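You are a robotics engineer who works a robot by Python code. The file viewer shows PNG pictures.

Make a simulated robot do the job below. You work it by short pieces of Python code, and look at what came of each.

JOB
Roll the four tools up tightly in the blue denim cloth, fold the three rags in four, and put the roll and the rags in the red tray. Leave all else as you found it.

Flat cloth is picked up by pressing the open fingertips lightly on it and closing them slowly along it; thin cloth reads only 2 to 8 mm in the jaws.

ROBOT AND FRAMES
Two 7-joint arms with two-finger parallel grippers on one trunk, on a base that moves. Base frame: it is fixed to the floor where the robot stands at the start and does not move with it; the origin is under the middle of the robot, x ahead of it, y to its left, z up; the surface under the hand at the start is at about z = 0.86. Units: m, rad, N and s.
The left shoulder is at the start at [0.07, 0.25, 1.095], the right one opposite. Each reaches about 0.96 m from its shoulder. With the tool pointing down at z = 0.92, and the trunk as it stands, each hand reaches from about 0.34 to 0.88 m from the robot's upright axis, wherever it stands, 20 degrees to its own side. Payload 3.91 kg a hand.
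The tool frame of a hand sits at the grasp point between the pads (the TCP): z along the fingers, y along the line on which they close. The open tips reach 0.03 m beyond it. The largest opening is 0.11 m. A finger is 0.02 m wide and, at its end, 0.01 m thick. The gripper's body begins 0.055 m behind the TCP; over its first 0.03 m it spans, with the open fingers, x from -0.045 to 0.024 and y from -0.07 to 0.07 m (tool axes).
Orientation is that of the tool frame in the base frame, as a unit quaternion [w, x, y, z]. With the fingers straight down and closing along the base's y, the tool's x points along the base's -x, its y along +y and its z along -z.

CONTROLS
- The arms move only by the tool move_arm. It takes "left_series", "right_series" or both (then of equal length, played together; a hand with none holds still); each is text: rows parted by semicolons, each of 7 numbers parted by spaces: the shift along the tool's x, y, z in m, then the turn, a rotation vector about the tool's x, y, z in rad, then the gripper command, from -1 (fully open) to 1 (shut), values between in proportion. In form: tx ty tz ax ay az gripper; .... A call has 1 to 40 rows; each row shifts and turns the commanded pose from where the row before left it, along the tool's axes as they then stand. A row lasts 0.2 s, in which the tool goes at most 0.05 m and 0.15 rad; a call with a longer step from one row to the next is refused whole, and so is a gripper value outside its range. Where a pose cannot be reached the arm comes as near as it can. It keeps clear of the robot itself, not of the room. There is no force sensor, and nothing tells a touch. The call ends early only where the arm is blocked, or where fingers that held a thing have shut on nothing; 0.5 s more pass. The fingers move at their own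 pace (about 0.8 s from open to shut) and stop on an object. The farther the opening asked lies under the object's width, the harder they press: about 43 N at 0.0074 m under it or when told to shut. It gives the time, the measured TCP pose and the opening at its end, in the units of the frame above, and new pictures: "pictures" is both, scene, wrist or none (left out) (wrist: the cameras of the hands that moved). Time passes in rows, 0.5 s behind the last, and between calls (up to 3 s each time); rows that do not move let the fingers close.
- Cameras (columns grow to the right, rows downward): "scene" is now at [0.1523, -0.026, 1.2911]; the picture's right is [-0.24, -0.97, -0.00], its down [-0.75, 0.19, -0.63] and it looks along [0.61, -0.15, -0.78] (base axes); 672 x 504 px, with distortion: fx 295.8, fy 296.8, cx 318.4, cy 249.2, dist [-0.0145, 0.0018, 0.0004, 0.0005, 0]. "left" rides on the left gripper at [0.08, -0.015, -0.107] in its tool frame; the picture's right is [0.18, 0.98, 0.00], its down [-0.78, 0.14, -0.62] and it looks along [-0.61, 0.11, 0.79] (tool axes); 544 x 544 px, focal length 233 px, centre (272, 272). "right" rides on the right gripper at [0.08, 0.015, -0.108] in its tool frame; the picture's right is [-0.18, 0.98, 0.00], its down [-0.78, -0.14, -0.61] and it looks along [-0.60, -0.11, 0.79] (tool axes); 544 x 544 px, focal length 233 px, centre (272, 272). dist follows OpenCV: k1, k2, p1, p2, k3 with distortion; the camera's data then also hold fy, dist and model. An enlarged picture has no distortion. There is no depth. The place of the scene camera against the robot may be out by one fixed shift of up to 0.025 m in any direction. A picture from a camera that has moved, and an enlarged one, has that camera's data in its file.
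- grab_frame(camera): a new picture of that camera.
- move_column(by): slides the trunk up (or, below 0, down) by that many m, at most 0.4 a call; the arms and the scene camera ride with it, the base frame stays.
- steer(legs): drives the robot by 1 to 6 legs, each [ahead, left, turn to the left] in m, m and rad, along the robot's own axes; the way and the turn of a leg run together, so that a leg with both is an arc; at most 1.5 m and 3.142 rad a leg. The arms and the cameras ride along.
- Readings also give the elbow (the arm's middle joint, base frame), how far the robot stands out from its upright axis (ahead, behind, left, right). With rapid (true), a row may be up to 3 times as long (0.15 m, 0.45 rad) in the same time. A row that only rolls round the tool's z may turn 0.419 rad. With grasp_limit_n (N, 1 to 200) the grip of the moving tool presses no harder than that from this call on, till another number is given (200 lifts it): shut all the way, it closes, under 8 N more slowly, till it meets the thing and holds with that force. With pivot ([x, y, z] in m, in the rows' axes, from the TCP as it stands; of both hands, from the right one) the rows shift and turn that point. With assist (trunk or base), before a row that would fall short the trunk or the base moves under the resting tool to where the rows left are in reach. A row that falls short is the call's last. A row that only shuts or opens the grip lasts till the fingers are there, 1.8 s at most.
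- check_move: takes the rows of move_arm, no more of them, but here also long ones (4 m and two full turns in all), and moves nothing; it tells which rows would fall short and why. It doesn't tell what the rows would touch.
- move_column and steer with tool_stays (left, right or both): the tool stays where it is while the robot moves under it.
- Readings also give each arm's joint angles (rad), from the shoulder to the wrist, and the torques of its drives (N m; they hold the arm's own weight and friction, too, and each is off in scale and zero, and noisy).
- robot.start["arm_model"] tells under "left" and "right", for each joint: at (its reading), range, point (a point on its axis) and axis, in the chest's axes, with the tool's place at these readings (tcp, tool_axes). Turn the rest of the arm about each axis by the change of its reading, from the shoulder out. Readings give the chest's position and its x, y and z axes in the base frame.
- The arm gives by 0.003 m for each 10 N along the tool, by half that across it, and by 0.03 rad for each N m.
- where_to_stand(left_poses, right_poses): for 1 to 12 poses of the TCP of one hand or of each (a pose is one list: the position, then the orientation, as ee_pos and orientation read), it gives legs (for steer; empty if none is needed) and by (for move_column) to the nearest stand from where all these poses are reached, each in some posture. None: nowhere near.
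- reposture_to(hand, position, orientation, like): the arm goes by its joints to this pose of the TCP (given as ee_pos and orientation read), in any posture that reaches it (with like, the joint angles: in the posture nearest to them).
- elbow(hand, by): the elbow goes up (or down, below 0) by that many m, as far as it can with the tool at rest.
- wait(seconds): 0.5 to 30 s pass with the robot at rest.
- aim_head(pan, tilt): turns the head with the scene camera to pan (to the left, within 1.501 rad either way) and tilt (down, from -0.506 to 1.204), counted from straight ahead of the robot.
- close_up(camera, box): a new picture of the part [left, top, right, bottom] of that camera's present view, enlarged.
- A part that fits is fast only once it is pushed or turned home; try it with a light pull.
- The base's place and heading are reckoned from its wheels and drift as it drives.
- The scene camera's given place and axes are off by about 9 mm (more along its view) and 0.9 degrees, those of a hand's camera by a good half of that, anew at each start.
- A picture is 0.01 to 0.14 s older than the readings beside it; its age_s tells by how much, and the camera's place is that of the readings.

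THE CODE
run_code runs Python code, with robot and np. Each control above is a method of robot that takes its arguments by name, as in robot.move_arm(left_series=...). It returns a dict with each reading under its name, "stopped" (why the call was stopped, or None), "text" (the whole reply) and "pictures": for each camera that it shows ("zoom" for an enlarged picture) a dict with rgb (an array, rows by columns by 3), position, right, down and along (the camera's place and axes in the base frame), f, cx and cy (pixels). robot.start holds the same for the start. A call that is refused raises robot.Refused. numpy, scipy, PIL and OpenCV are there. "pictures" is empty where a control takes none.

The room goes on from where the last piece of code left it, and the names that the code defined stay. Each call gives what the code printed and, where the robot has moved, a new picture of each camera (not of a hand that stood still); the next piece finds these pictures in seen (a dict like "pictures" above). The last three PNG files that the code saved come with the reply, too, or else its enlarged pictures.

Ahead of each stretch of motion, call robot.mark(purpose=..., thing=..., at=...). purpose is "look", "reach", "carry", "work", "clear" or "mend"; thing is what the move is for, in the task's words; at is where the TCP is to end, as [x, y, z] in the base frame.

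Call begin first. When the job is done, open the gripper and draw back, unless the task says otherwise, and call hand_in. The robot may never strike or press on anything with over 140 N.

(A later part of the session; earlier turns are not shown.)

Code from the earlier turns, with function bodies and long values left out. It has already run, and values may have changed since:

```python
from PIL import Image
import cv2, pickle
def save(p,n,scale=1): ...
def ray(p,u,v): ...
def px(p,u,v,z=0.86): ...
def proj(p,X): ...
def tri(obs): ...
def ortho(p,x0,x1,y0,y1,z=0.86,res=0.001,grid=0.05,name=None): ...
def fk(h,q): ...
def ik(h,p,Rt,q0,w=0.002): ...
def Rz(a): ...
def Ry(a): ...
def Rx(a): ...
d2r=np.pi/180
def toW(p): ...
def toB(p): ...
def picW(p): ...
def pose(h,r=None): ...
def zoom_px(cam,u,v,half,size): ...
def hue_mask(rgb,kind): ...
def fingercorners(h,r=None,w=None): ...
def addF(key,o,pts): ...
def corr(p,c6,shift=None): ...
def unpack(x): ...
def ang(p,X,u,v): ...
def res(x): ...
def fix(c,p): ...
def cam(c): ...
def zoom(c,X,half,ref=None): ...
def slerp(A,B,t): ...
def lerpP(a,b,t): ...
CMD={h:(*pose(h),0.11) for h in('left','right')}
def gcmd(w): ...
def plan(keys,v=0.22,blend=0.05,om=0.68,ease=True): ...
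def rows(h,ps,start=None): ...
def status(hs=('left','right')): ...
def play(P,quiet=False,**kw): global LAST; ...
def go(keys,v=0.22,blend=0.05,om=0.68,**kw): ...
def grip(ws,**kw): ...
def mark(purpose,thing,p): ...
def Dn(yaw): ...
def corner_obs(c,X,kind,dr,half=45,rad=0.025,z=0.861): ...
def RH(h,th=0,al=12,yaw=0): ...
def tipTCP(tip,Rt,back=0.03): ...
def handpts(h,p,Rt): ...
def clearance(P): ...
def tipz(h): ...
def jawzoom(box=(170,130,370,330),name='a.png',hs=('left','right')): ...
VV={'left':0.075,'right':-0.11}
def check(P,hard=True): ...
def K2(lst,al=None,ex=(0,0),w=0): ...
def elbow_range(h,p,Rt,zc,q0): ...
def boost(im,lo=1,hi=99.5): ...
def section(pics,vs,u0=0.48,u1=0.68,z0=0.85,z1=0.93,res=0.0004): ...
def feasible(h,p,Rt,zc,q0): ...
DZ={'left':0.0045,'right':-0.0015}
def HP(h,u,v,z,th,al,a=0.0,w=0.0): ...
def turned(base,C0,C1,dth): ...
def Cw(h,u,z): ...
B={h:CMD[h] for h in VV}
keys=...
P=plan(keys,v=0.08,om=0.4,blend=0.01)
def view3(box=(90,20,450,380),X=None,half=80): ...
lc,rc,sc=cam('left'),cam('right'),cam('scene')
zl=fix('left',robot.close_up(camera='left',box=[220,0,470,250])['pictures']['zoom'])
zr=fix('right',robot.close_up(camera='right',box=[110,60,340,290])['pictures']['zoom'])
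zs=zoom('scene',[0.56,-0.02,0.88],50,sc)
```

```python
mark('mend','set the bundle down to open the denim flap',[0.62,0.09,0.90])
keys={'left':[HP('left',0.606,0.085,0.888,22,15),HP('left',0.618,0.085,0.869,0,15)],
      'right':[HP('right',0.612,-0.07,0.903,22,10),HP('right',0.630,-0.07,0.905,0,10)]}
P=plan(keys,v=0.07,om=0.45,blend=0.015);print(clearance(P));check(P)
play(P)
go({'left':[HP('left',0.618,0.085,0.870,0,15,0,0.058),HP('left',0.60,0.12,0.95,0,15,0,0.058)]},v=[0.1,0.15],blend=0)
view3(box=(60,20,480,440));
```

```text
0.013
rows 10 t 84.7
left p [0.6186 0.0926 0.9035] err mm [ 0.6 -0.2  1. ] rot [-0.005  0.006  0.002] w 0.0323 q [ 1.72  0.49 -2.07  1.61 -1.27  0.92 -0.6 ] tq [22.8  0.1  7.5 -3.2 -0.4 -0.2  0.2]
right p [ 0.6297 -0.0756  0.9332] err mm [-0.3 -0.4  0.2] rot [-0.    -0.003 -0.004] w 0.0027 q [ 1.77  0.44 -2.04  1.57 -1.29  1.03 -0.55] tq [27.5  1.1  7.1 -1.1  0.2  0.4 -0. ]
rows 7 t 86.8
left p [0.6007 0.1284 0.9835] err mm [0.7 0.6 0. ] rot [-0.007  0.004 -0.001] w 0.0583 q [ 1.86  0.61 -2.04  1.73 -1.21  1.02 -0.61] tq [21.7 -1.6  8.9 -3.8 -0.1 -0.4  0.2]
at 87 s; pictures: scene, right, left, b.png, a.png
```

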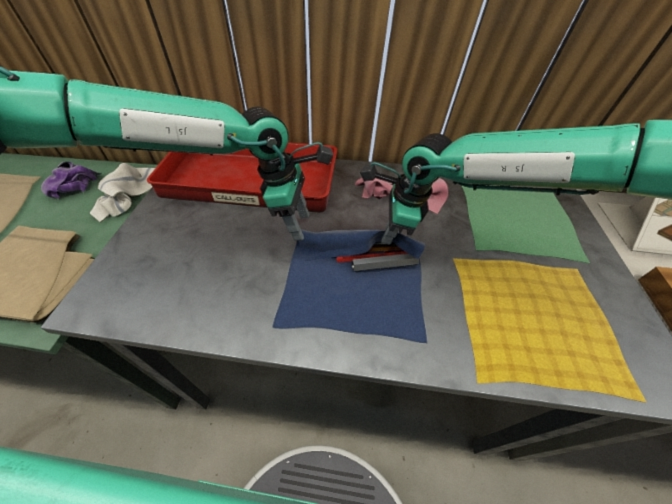

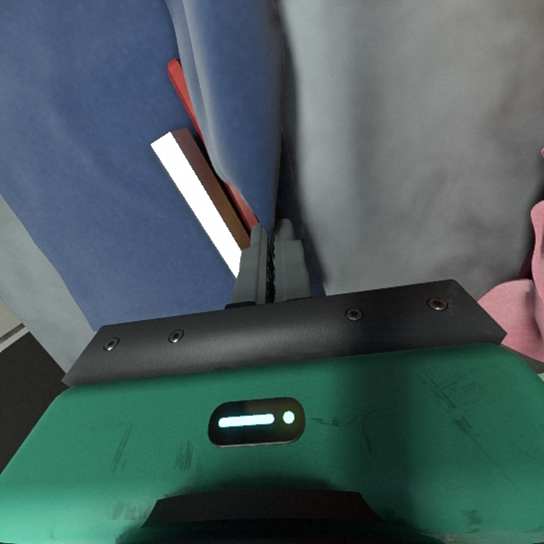

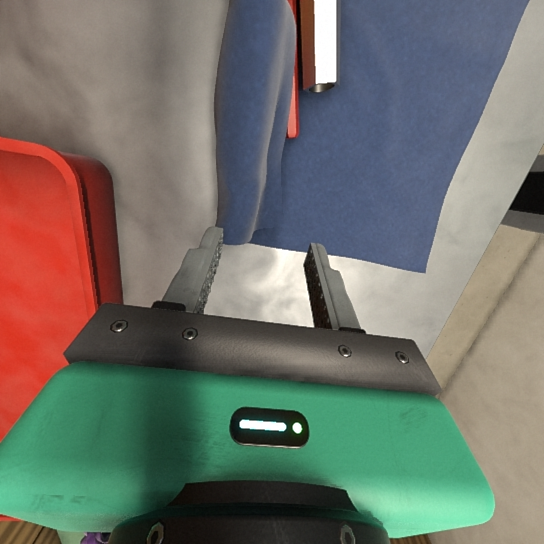

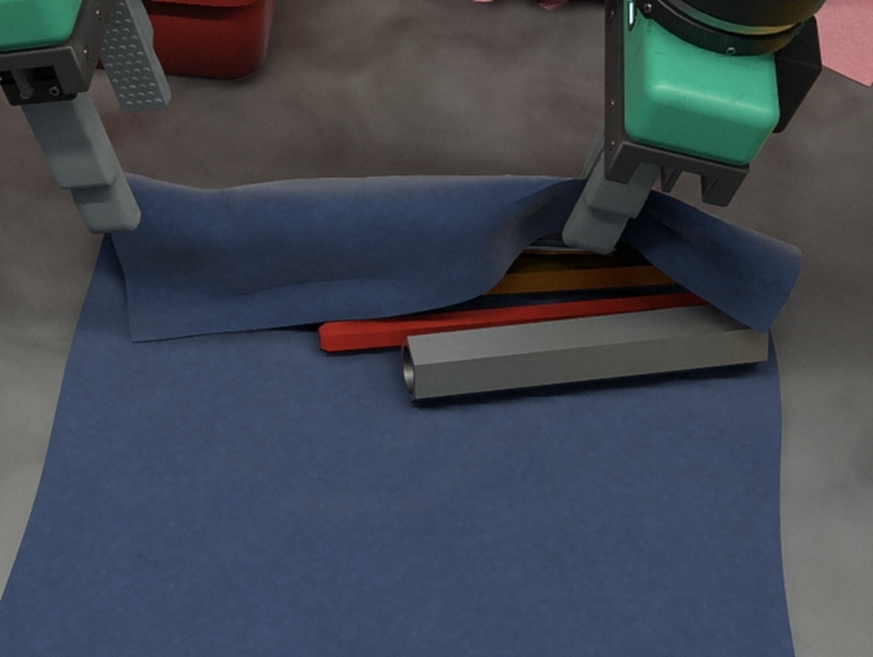

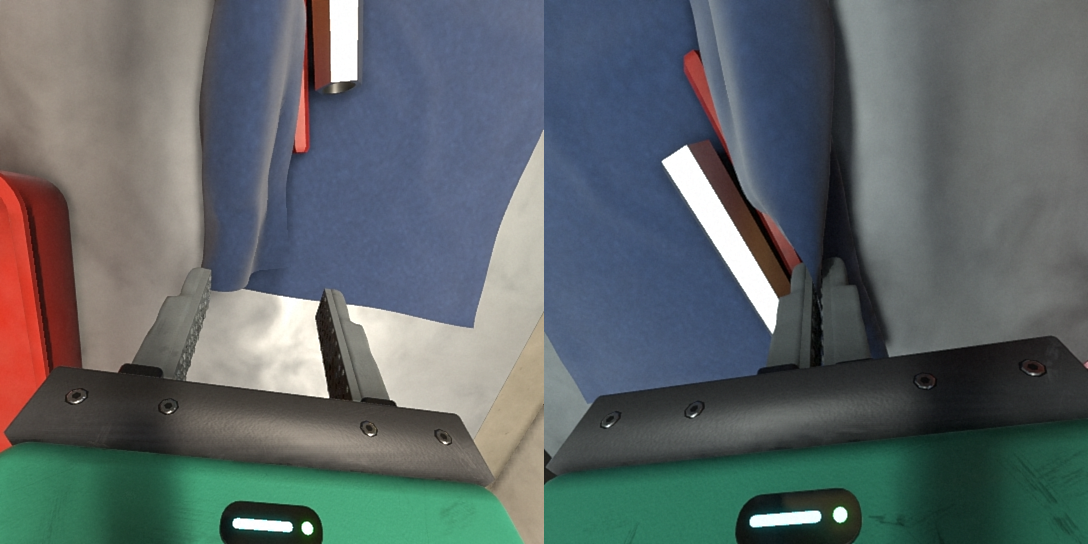

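```python
lc,rc,sc=cam('left'),cam('right'),cam('scene')
zl=fix('left',robot.close_up(camera='left',box=[180,90,360,270])['pictures']['zoom'])
zs=zoom('scene',[0.61,0.08,0.88],42,sc)
Image.fromarray(np.hstack([boost(zl['rgb']),np.pad(boost(zs['rgb'],1,97),((0,544-zs['rgb'].shape[0]),(0,0),(0,0)))])).save('a.png')
zs2=zoom('scene',[0.58,-0.01,0.88],100,sc)
Image.fromarray(np.vstack([np.hstack([boost(ortho(p,0.52,0.70,-0.18,0.18,z=zz,res=0.0006,grid=0.02)) for p in(lc,zs2)]) for zz in(0.863,0.89)])).save('b.png')
o=section([lc,zs,lc,zs],[0.14,0.14,0.11,0.11],u0=0.54,u1=0.70)
Image.fromarray(np.vstack([np.hstack(o[:2]),np.hstack(o[2:])])).save('c.png');print(lc['position'])
```

```text
[0.6119 0.0751 1.1093]
at 87 s; pictures: a.png, b.png, c.png
```

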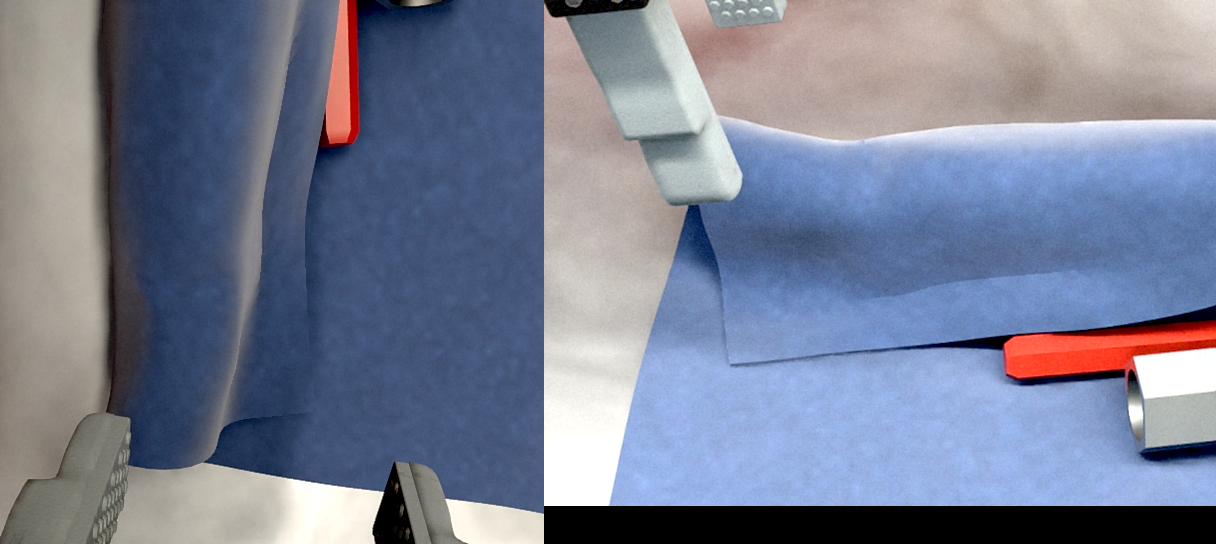

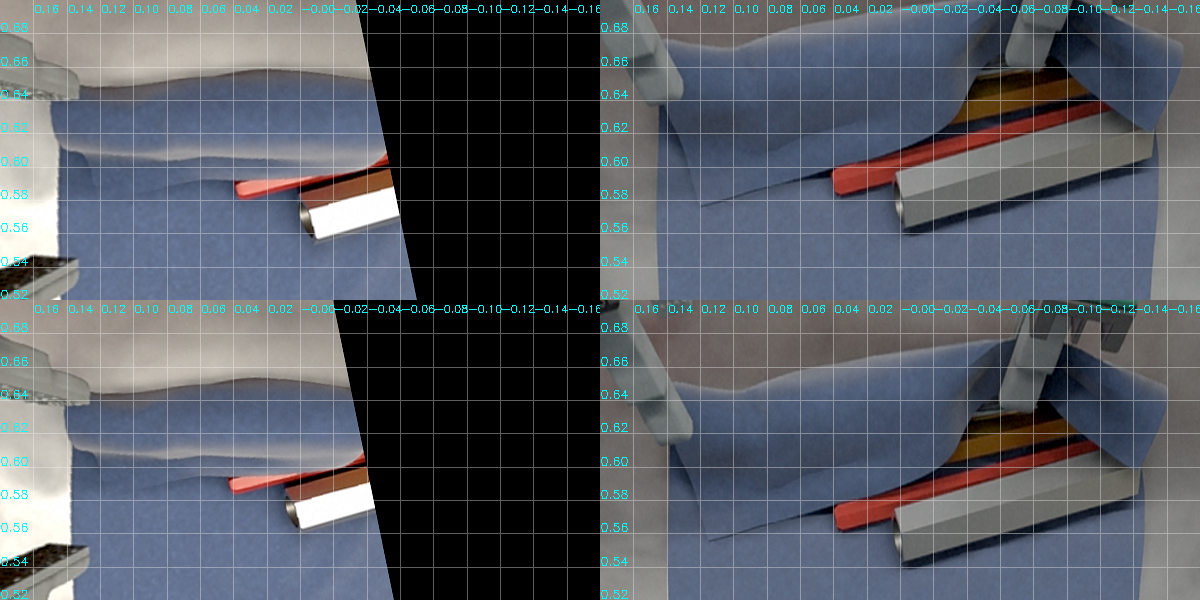

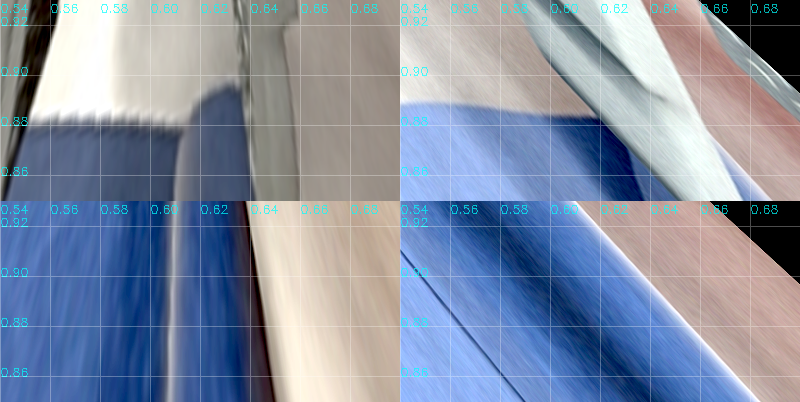

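```python
mark('mend','lift the denim flap',HP('right',0.64,-0.075,0.945,0,10)[0])
P=plan({'right':[HP('right',0.64,-0.075,0.945,0,10)]},v=0.05);print(clearance(P));check(P);play(P)
lc,rc,sc=cam('left'),cam('right'),cam('scene')
zs=zoom('scene',[0.61,-0.01,0.89],75,sc)
Image.fromarray(boost(zs['rgb'],1,98)).resize((1008,759)).save('b.png')
jawzoom(box=(100,0,400,300));
```

```text
0.061
rows 6 t 88.5
right p [ 0.64   -0.0804  0.9729] err mm [-0.  -0.2 -0.1] rot [-0.    -0.003 -0.004] w 0.0027 q [ 1.82  0.44 -2.02  1.55 -1.23  1.09 -0.59] tq [28.4 -0.   7.9 -1.8  0.3  0.   0. ]
at 89 s; pictures: scene, right, b.png, a.png
```

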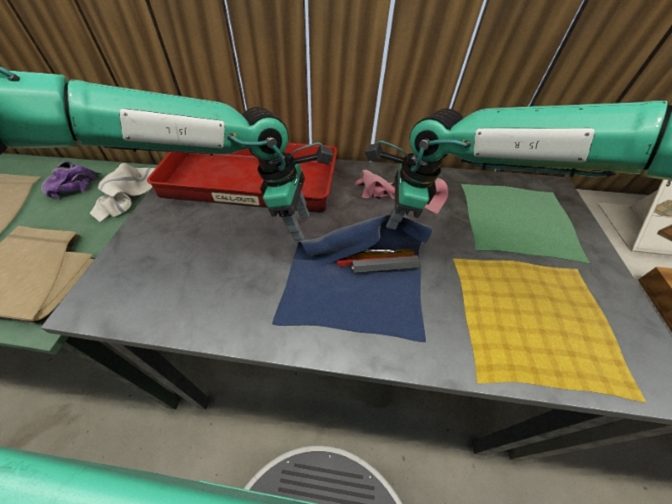

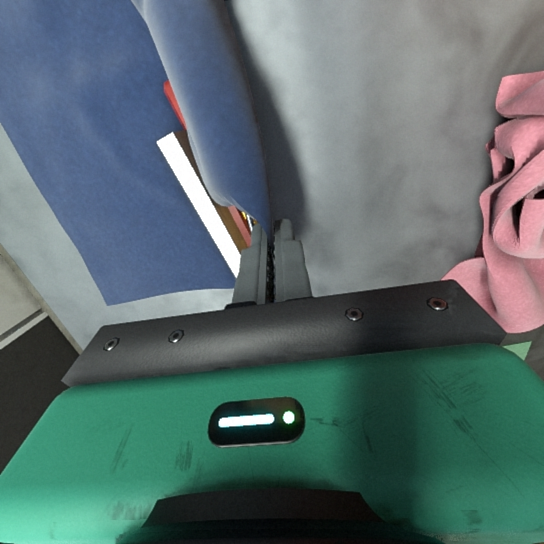

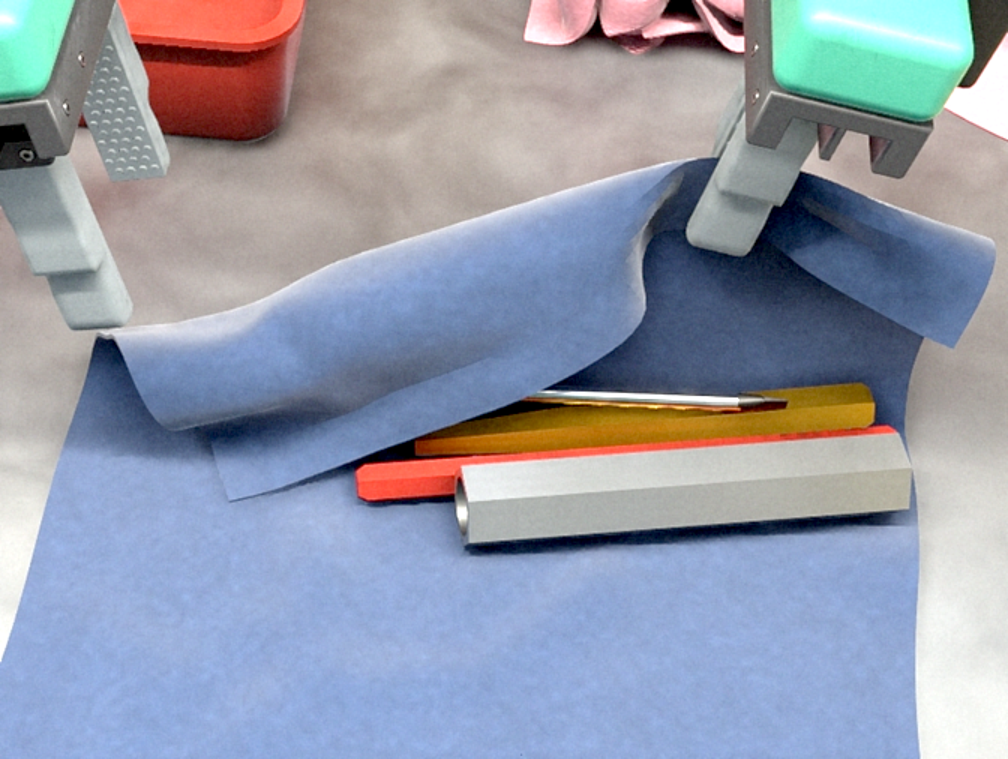

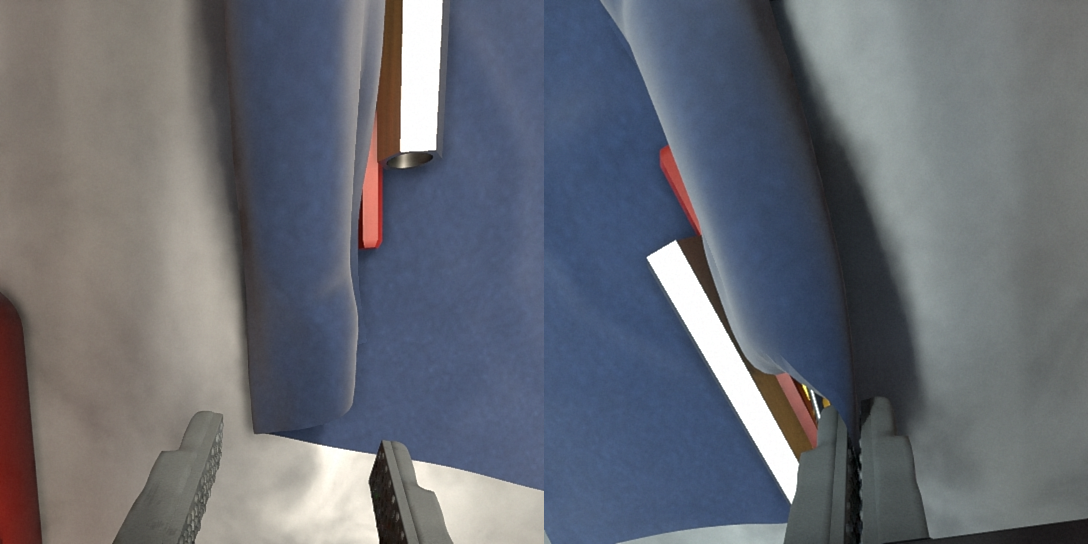

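```python
zl=fix('left',robot.close_up(camera='left',box=[190,0,390,200])['pictures']['zoom'])
zr=fix('right',robot.close_up(camera='right',box=[110,10,340,240])['pictures']['zoom'])
il,ir=boost(zl['rgb']).copy(),boost(zr['rgb']).copy()
cols=[(255,0,0),(0,255,0),(255,255,0),(255,0,255),(0,255,255)]
for (u,v),c in zip([(640,325),(585,368),(530,397),(420,437),(230,499)],cols):
    o=[]
    for z in np.arange(0.86,0.951,0.01):
        X=px(zs,u/1.5,v/1.5,z);o.append(X.round(3))
        for im,p in((il,zl),(ir,zr)):
            q=proj(p,X)[0];cv2.circle(im,(int(q[0]),int(q[1])),4 if abs(z-0.9)<1e-6 else 2,c,-1)
    print((u,v),o[0],o[4],o[6],o[8])
Image.fromarray(np.hstack([il,ir])).resize((1632,816),Image.LANCZOS).save('a.png')
```

```text
(640, 325) [ 0.672 -0.059  0.86 ] [ 0.635 -0.054  0.9  ] [ 0.616 -0.051  0.92 ] [ 0.597 -0.048  0.94 ]
(585, 368) [ 0.648 -0.039  0.86 ] [ 0.612 -0.036  0.9  ] [ 0.594 -0.034  0.92 ] [ 0.576 -0.032  0.94 ]
(530, 397) [ 0.631 -0.02   0.86 ] [ 0.596 -0.018  0.9  ] [ 0.579 -0.016  0.92 ] [ 0.562 -0.015  0.94 ]
(420, 437) [0.606 0.018 0.86 ] [0.574 0.017 0.9  ] [0.557 0.017 0.92 ] [0.541 0.017 0.94 ]
(230, 499) [0.569 0.081 0.86 ] [0.539 0.076 0.9  ] [0.524 0.074 0.92 ] [0.509 0.071 0.94 ]
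at 89 s; pictures: a.png
```

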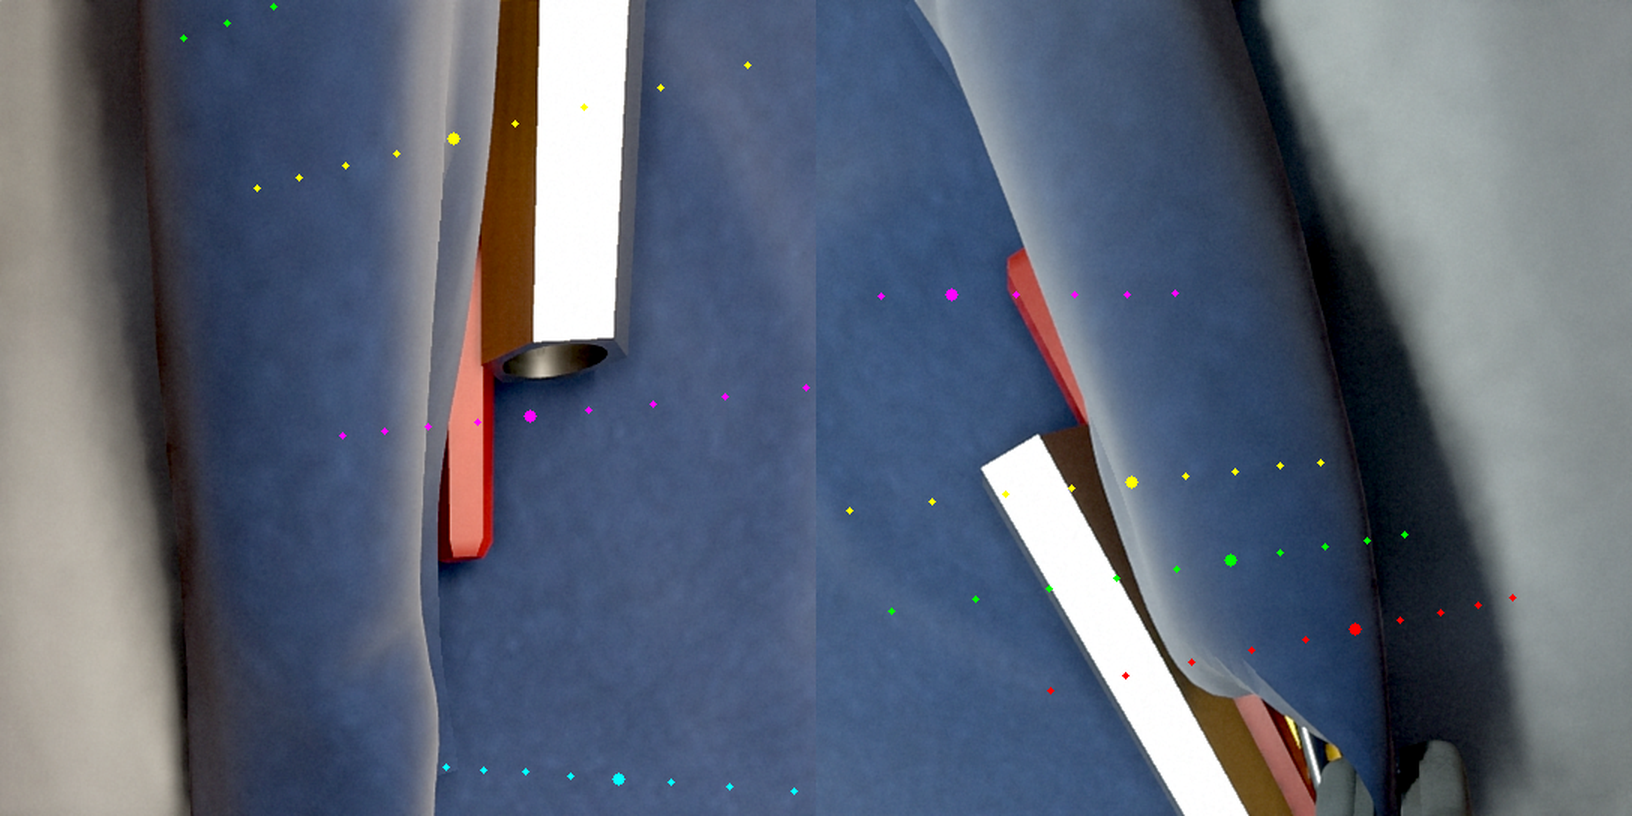

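```python
mark('mend','open the denim flap',HP('right',0.708,-0.072,0.878,-25,10)[0])
P=plan({'right':[HP('right',0.675,-0.072,0.93,-10,10),HP('right',0.70,-0.07,0.90,-20,10),HP('right',0.708,-0.07,0.878,-25,10)]},v=0.08,blend=0.02);print(clearance(P));check(P);play(P)
P=plan({'right':[HP('right',0.712,-0.07,0.881,-25,10,0,0.025),HP('right',0.735,-0.07,0.895,-20,10,0,0.03),HP('right',0.72,-0.085,0.945,-5,10,0,0.03)]},v=[0.04,0.06,0.12],blend=[0,0.015]);check(P);play(P)
lc,rc,sc=cam('left'),cam('right'),cam('scene')
zs=zoom('scene',[0.63,-0.01,0.88],80,sc)
Image.fromarray(boost(zs['rgb'],1,98)).resize((1008,759)).save('b.png')
Image.fromarray(np.hstack([boost(ortho(p,0.52,0.80,-0.18,0.18,z=0.868,res=0.0006,grid=0.02)) for p in(lc,rc)])).save('a.png')
```

```text
0.066
rows 8 t 90.6
right p [ 0.7215 -0.076   0.9043] err mm [ 1.1 -0.8  1. ] rot [-0.    -0.004 -0.004] w 0.0027 q [ 1.52  0.1  -1.93  0.62 -0.94  1.61 -1.06] tq [32.5  1.5  3.4 -1.4  0.5  0.4 -0. ]
rows 8 t 92.8
right p [ 0.7233 -0.0913  0.9737] err mm [ 0.7 -1.1  0.8] rot [-0.001 -0.009 -0.005] w 0.0296 q [ 1.74  0.31 -1.99  1.13 -1.07  1.26 -0.87] tq [29.6 -0.   6.2 -1.8  0.5  0.3 -0.1]
at 93 s; pictures: scene, right, b.png, a.png
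```

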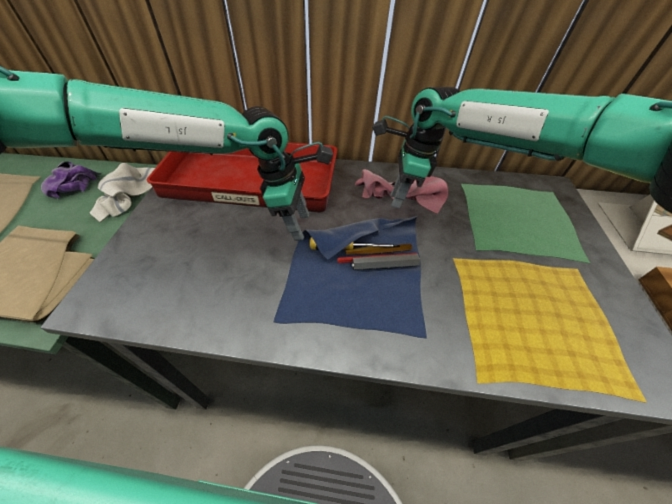

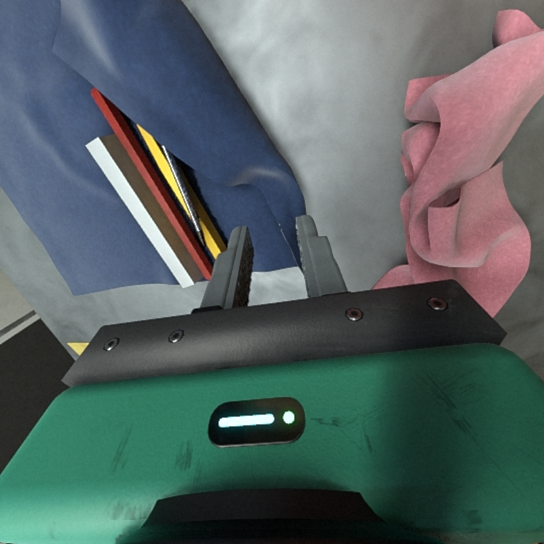

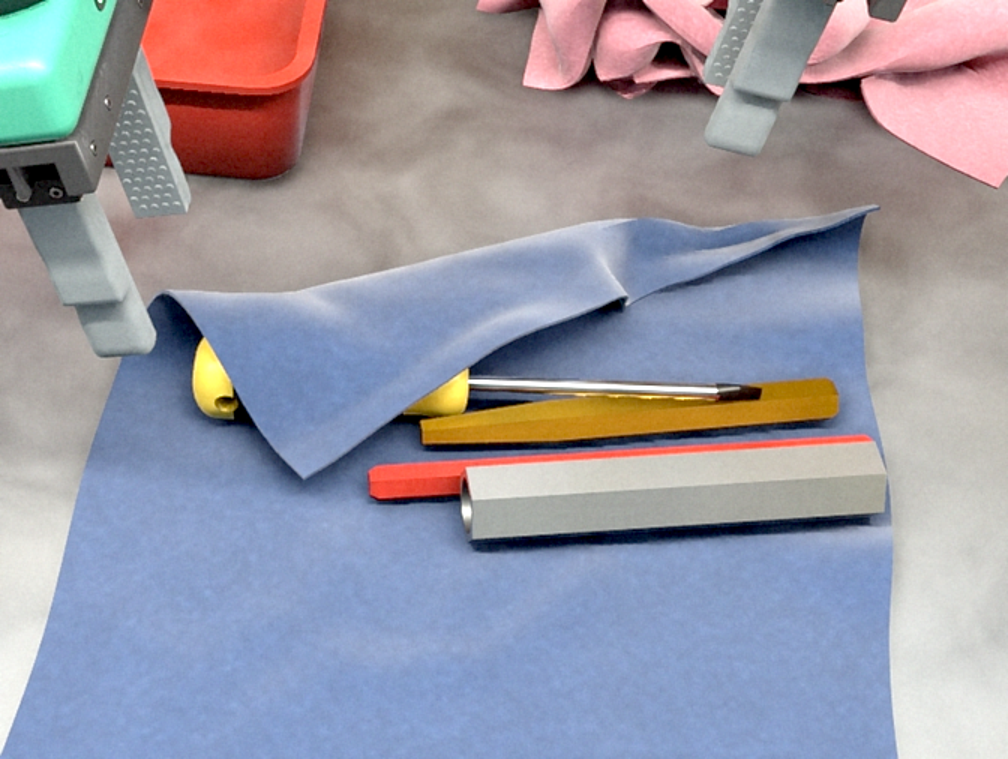

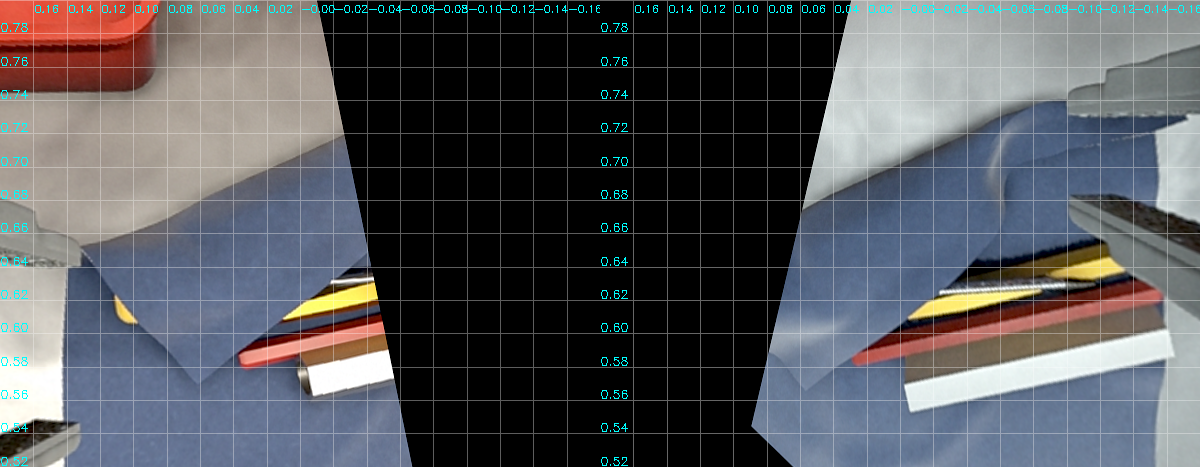

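```python
zl=zoom('left',[0.61,0.04,0.875],75,lc);zr=zoom('right',[0.61,-0.01,0.875],90,rc)
Image.fromarray(np.hstack([boost(zl['rgb']),boost(zr['rgb'])])).resize((1632,816),Image.LANCZOS).save('a.png')
```

```text
at 94 s; pictures: a.png
```

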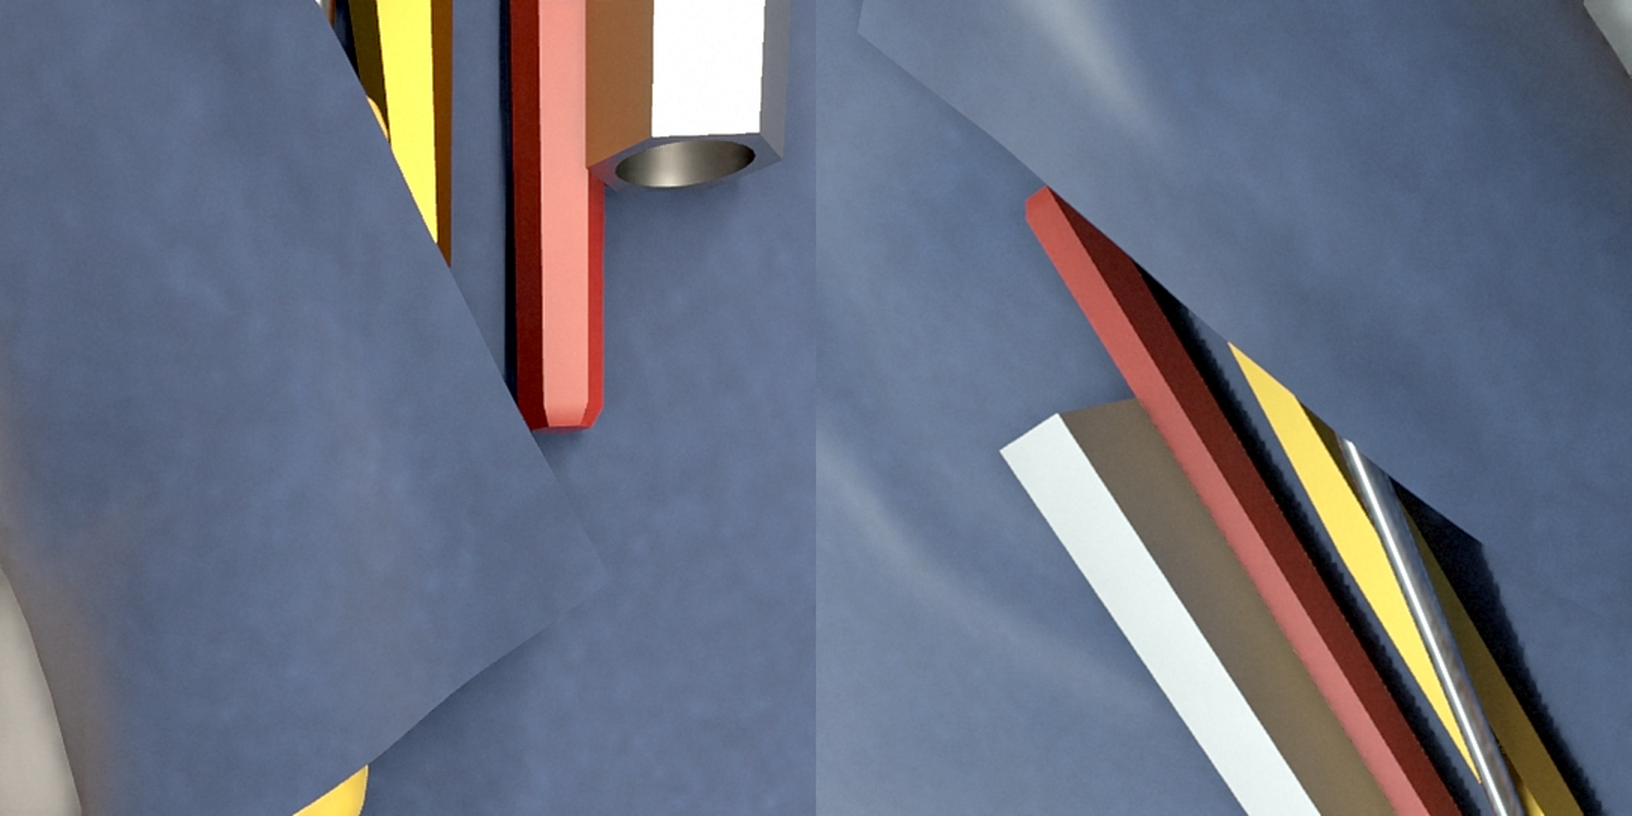

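```python
k=1/1.5
print('corner',tri([(zl,613*k,582*k),(zr,(858-816)*k,33*k),(zs,304*k,478*k)]))
print('rod L end',tri([(zl,566*k,426*k),(zr,(1038-816)*k,195*k),(zs,373*k,470*k)]))
print('spanner top front-left',tri([(zl,759*k,134*k),(zr,(1000-816)*k,450*k),(zs,469*k,502*k)]))
def line_tri(pa,a0,a1,pb,b0,b1):
    """points of picture a on the line that picture b sees through b0,b1"""
    o,d0=ray(pb,*b0);_,d1=ray(pb,*b1);n=np.cross(d0,d1);out=[]
    for a in(a0,a1):
        oa,da=ray(pa,*a);out.append(oa+da*((o-oa)@n)/(da@n))
    return out
print('shaft',line_tri(zs,(468*k,382*k),(760*k,392*k),zr,((1348-816)*k,445*k),((1502-816)*k,810*k)))
for n,uv,z in(('butt',(195,385),0.877),('punch tip',(422,433),0.869),('punch end',(838,398),0.869),('rod R',(872,440),0.872),('span R top front',(886,476),0.887),('far R corner',(878,207),0.88),('left fold',(150,310),0.862)):
    print(n,px(zs,uv[0]*k,uv[1]*k,z))
boost(ortho(sc,0.34,0.80,-0.22,0.22,z=0.861,res=0.0006,grid=0.02,name='a.png'));
```

```text
corner (array([0.5732, 0.057 , 0.8771]), [np.float64(0.0019137933873205296), np.float64(0.005659255392385639), np.float64(0.004214190035300762)])
rod L end (array([0.586 , 0.0338, 0.8696]), [np.float64(0.003437205603682244), np.float64(0.005670561995804595), np.float64(0.003694965549919471)])
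spanner top front-left (array([ 0.5669, -0.0034,  0.8834]), [np.float64(0.0016085421486193743), np.float64(0.005005747746409156), np.float64(0.004077934028947404)])
shaft [array([0.6302, 0.0048, 0.8786]), array([ 0.6389, -0.1045,  0.8811])]
butt [0.615  0.1079 0.877 ]
punch tip [0.6105 0.02   0.869 ]
punch end [ 0.6512 -0.1367  0.869 ]
rod R [ 0.6291 -0.1474  0.872 ]
span R top front [ 0.5995 -0.1467  0.887 ]
far R corner [ 0.75   -0.1556  0.88  ]
left fold [0.6655 0.1355 0.862 ]
at 94 s; pictures: a.png
```

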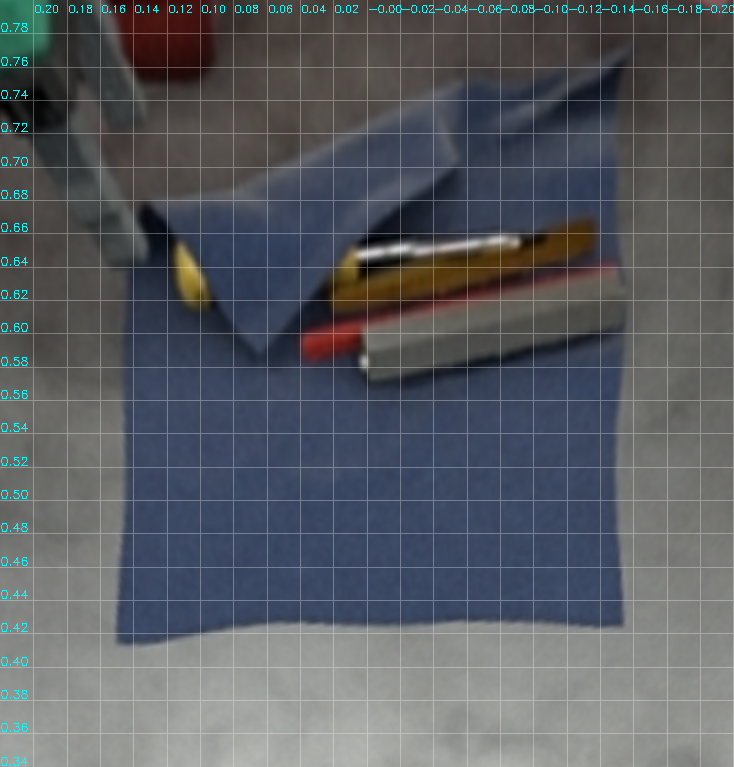

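```python
def FP(h,inner,th,al,w,side,v):
    """pose with the inner tip edge of the near (side=-1) or far (+1) finger at inner=(u,z)"""
    n=Ry(-th*d2r)@np.array([1.,0,0]);c=np.array([inner[0],v,inner[1]])-side*n*w/2
    return HP(h,c[0],v,c[2],th,al,0,w)
mark('mend','corner of the denim flap',FP('left',(0.592,0.871),50,5,0.028,-1,0.060)[0])
P=plan({'left':[FP('left',(0.555,0.915),40,7,0.032,-1,0.07),FP('left',(0.560,0.8725),50,5,0.028,-1,0.060)]},v=[0.15,0.08],blend=0.02);print(clearance(P));check(P);play(P)
lc=cam('left');zl=fix('left',robot.close_up(camera='left',box=[190,120,370,300])['pictures']['zoom']);save(zl,'a.png',1.5)
print(px(zl,272,272))
```

```text
0.134
rows 9 t 95.9
left p [0.546  0.0628 0.9077] err mm [-0.1  0.2  0.8] rot [-0.004  0.    -0.   ] w 0.0283 q [ 1.74  0.35 -2.26  2.15 -2.72  1.28  0.64] tq [20.   0.7  7.  -0.9 -0.9  0.1  0.2]
[0.5881 0.0428 0.86  ]
at 96 s; pictures: scene, left, a.png
```

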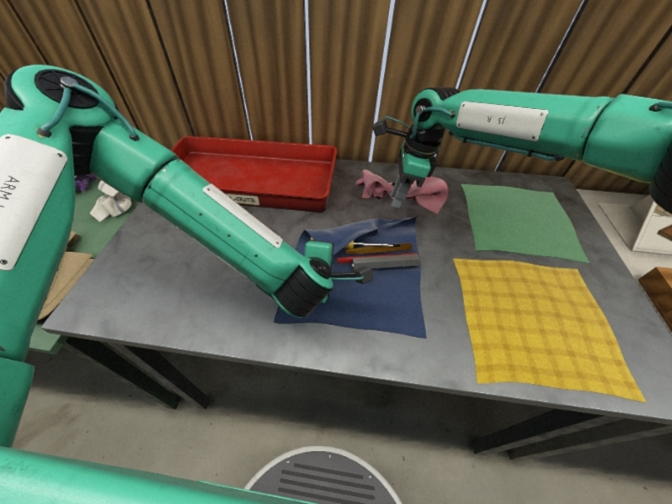

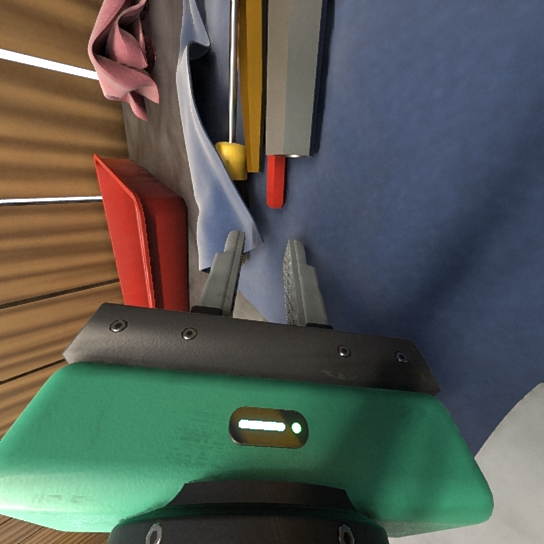

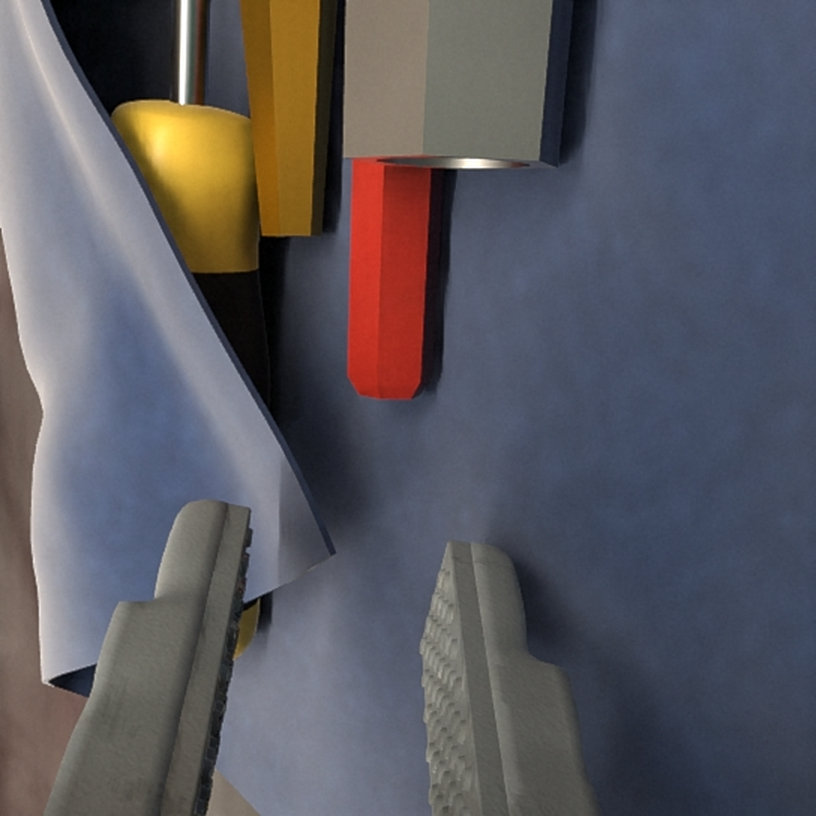

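```python
X,e=tri([(zl,334*k,552*k),(zs,304*k,478*k)]);print(X,e)
print('lower finger inner tip',FP('left',(0.560,0.8725),50,5,0.028,-1,0.060)[0],tipz('left'))
P=plan({'left':[FP('left',(0.590,0.8712),50,5,0.028,-1,0.060)]},v=0.035);check(P);play(P)
zl2=fix('left',robot.close_up(camera='left',box=[190,120,370,300])['pictures']['zoom']);save(zl2,'a.png',1.5)
```

```text
[0.5729 0.0597 0.8836] [np.float64(0.0016652032089657359), np.float64(0.00166520320896556)]
lower finger inner tip [0.5461 0.0626 0.9069] [0.5689 0.0601 0.8885]
rows 6 t 97.3
left p [0.577  0.0631 0.9062] err mm [0.9 0.5 0.6] rot [-0.001 -0.    -0.002] w 0.0283 q [ 1.75  0.35 -2.26  2.07 -2.7   1.2   0.6 ] tq [20.9  0.8  7.5 -1.2 -0.8  0.1  0.2]
at 98 s; pictures: scene, left, a.png
```

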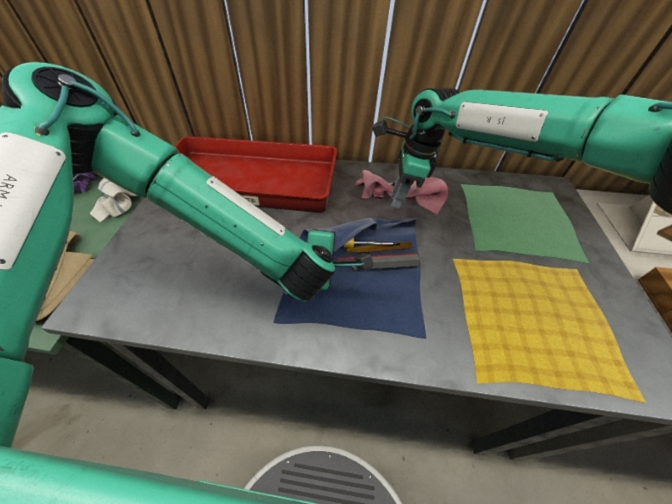

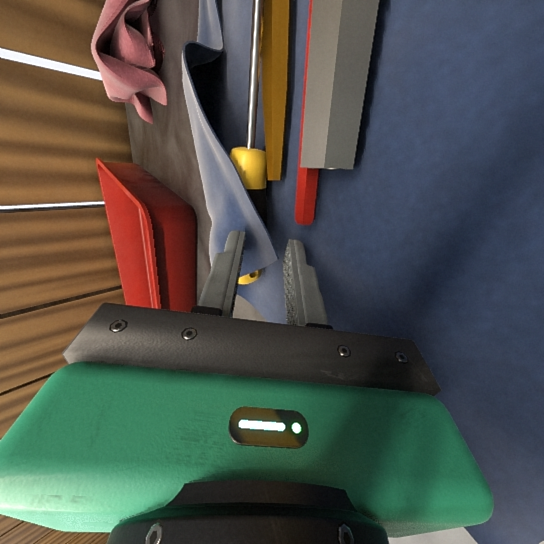

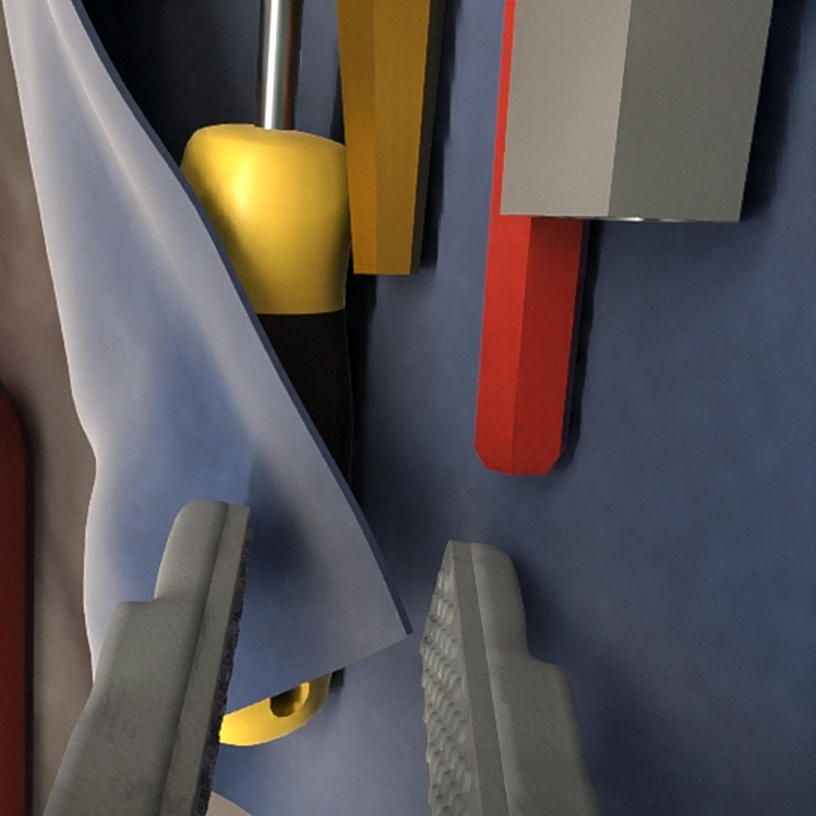

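```python
p,Rt=pose('left')
for vv_ in(0.05,0.06,0.07,0.08):
    o,d=ray(zl2,411*k,632*k);X=o+d*(vv_-o[1])/d[1];print(vv_,X,'tool',Rt.T@(X-p))
zr=fix('right',robot.close_up(camera='right',box=[0,0,170,170])['pictures']['zoom'])
im=boost(zr['rgb']).copy()
for vv_ in(0.05,0.06,0.07,0.08):
    X=o+d*(vv_-o[1])/d[1];q=proj(zr,X)[0];cv2.circle(im,(int(q[0]),int(q[1])),3,(255,0,0),-1)
Image.fromarray(im).resize((816,816)).save('a.png')
```

```text
0.05 [0.5696 0.05   0.9016] tool [ 0.0133  0.0083 -0.0015]
0.06 [0.5816 0.06   0.8876] tool [0.0017 0.0113 0.0156]
0.07 [0.5935 0.07   0.8737] tool [-0.0099  0.0143  0.0328]
0.08 [0.6055 0.08   0.8597] tool [-0.0214  0.0173  0.05  ]
at 101 s; pictures: a.png
```

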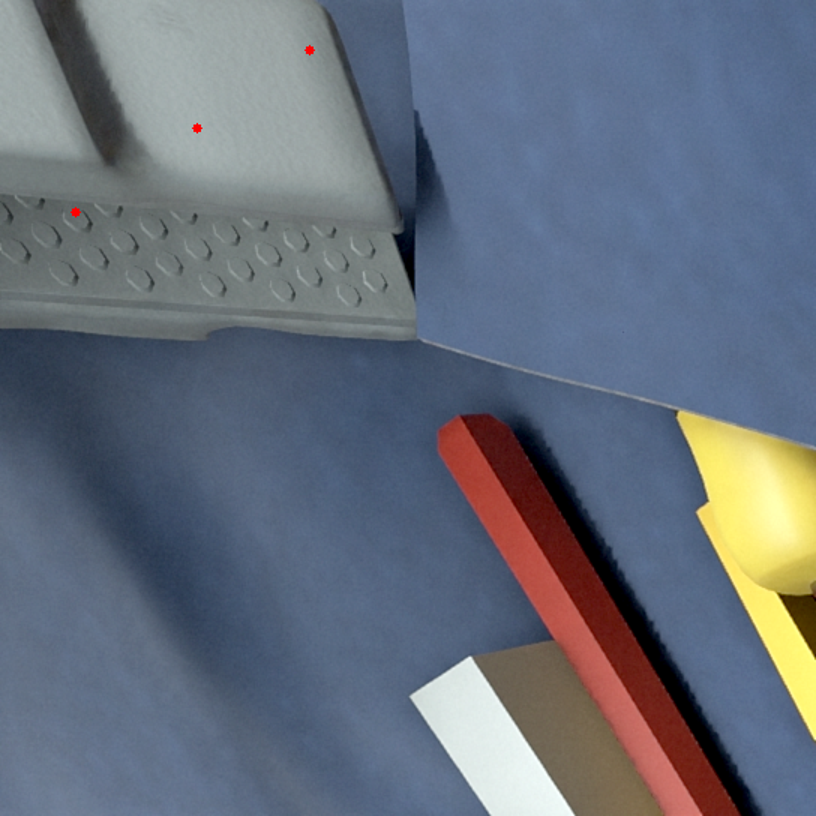

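```python
P=plan({'left':[FP('left',(0.585,0.8715),52,5,0.032,-1,0.062),FP('left',(0.585,0.8712),52,5,0.06,-1,0.062)]},v=[0.03,0.08],blend=0);check(P);play(P)
zl3=fix('left',robot.close_up(camera='left',box=[190,120,370,300])['pictures']['zoom'])
zr=fix('right',robot.close_up(camera='right',box=[0,0,170,170])['pictures']['zoom'])
Image.fromarray(np.hstack([zl3['rgb'],boost(zr['rgb'])])).resize((1632,816),Image.LANCZOS).save('a.png')
```

```text
rows 4 t 102.7
left p [0.5813 0.0651 0.9179] err mm [1.3 0.5 0.2] rot [ 0.001  0.007 -0.   ] w 0.0599 q [ 1.76  0.36 -2.26  2.08 -2.72  1.22  0.6 ] tq [21.1  1.1  7.1 -1.  -0.9 -0.   0.1]
at 103 s; pictures: scene, left, a.png
```

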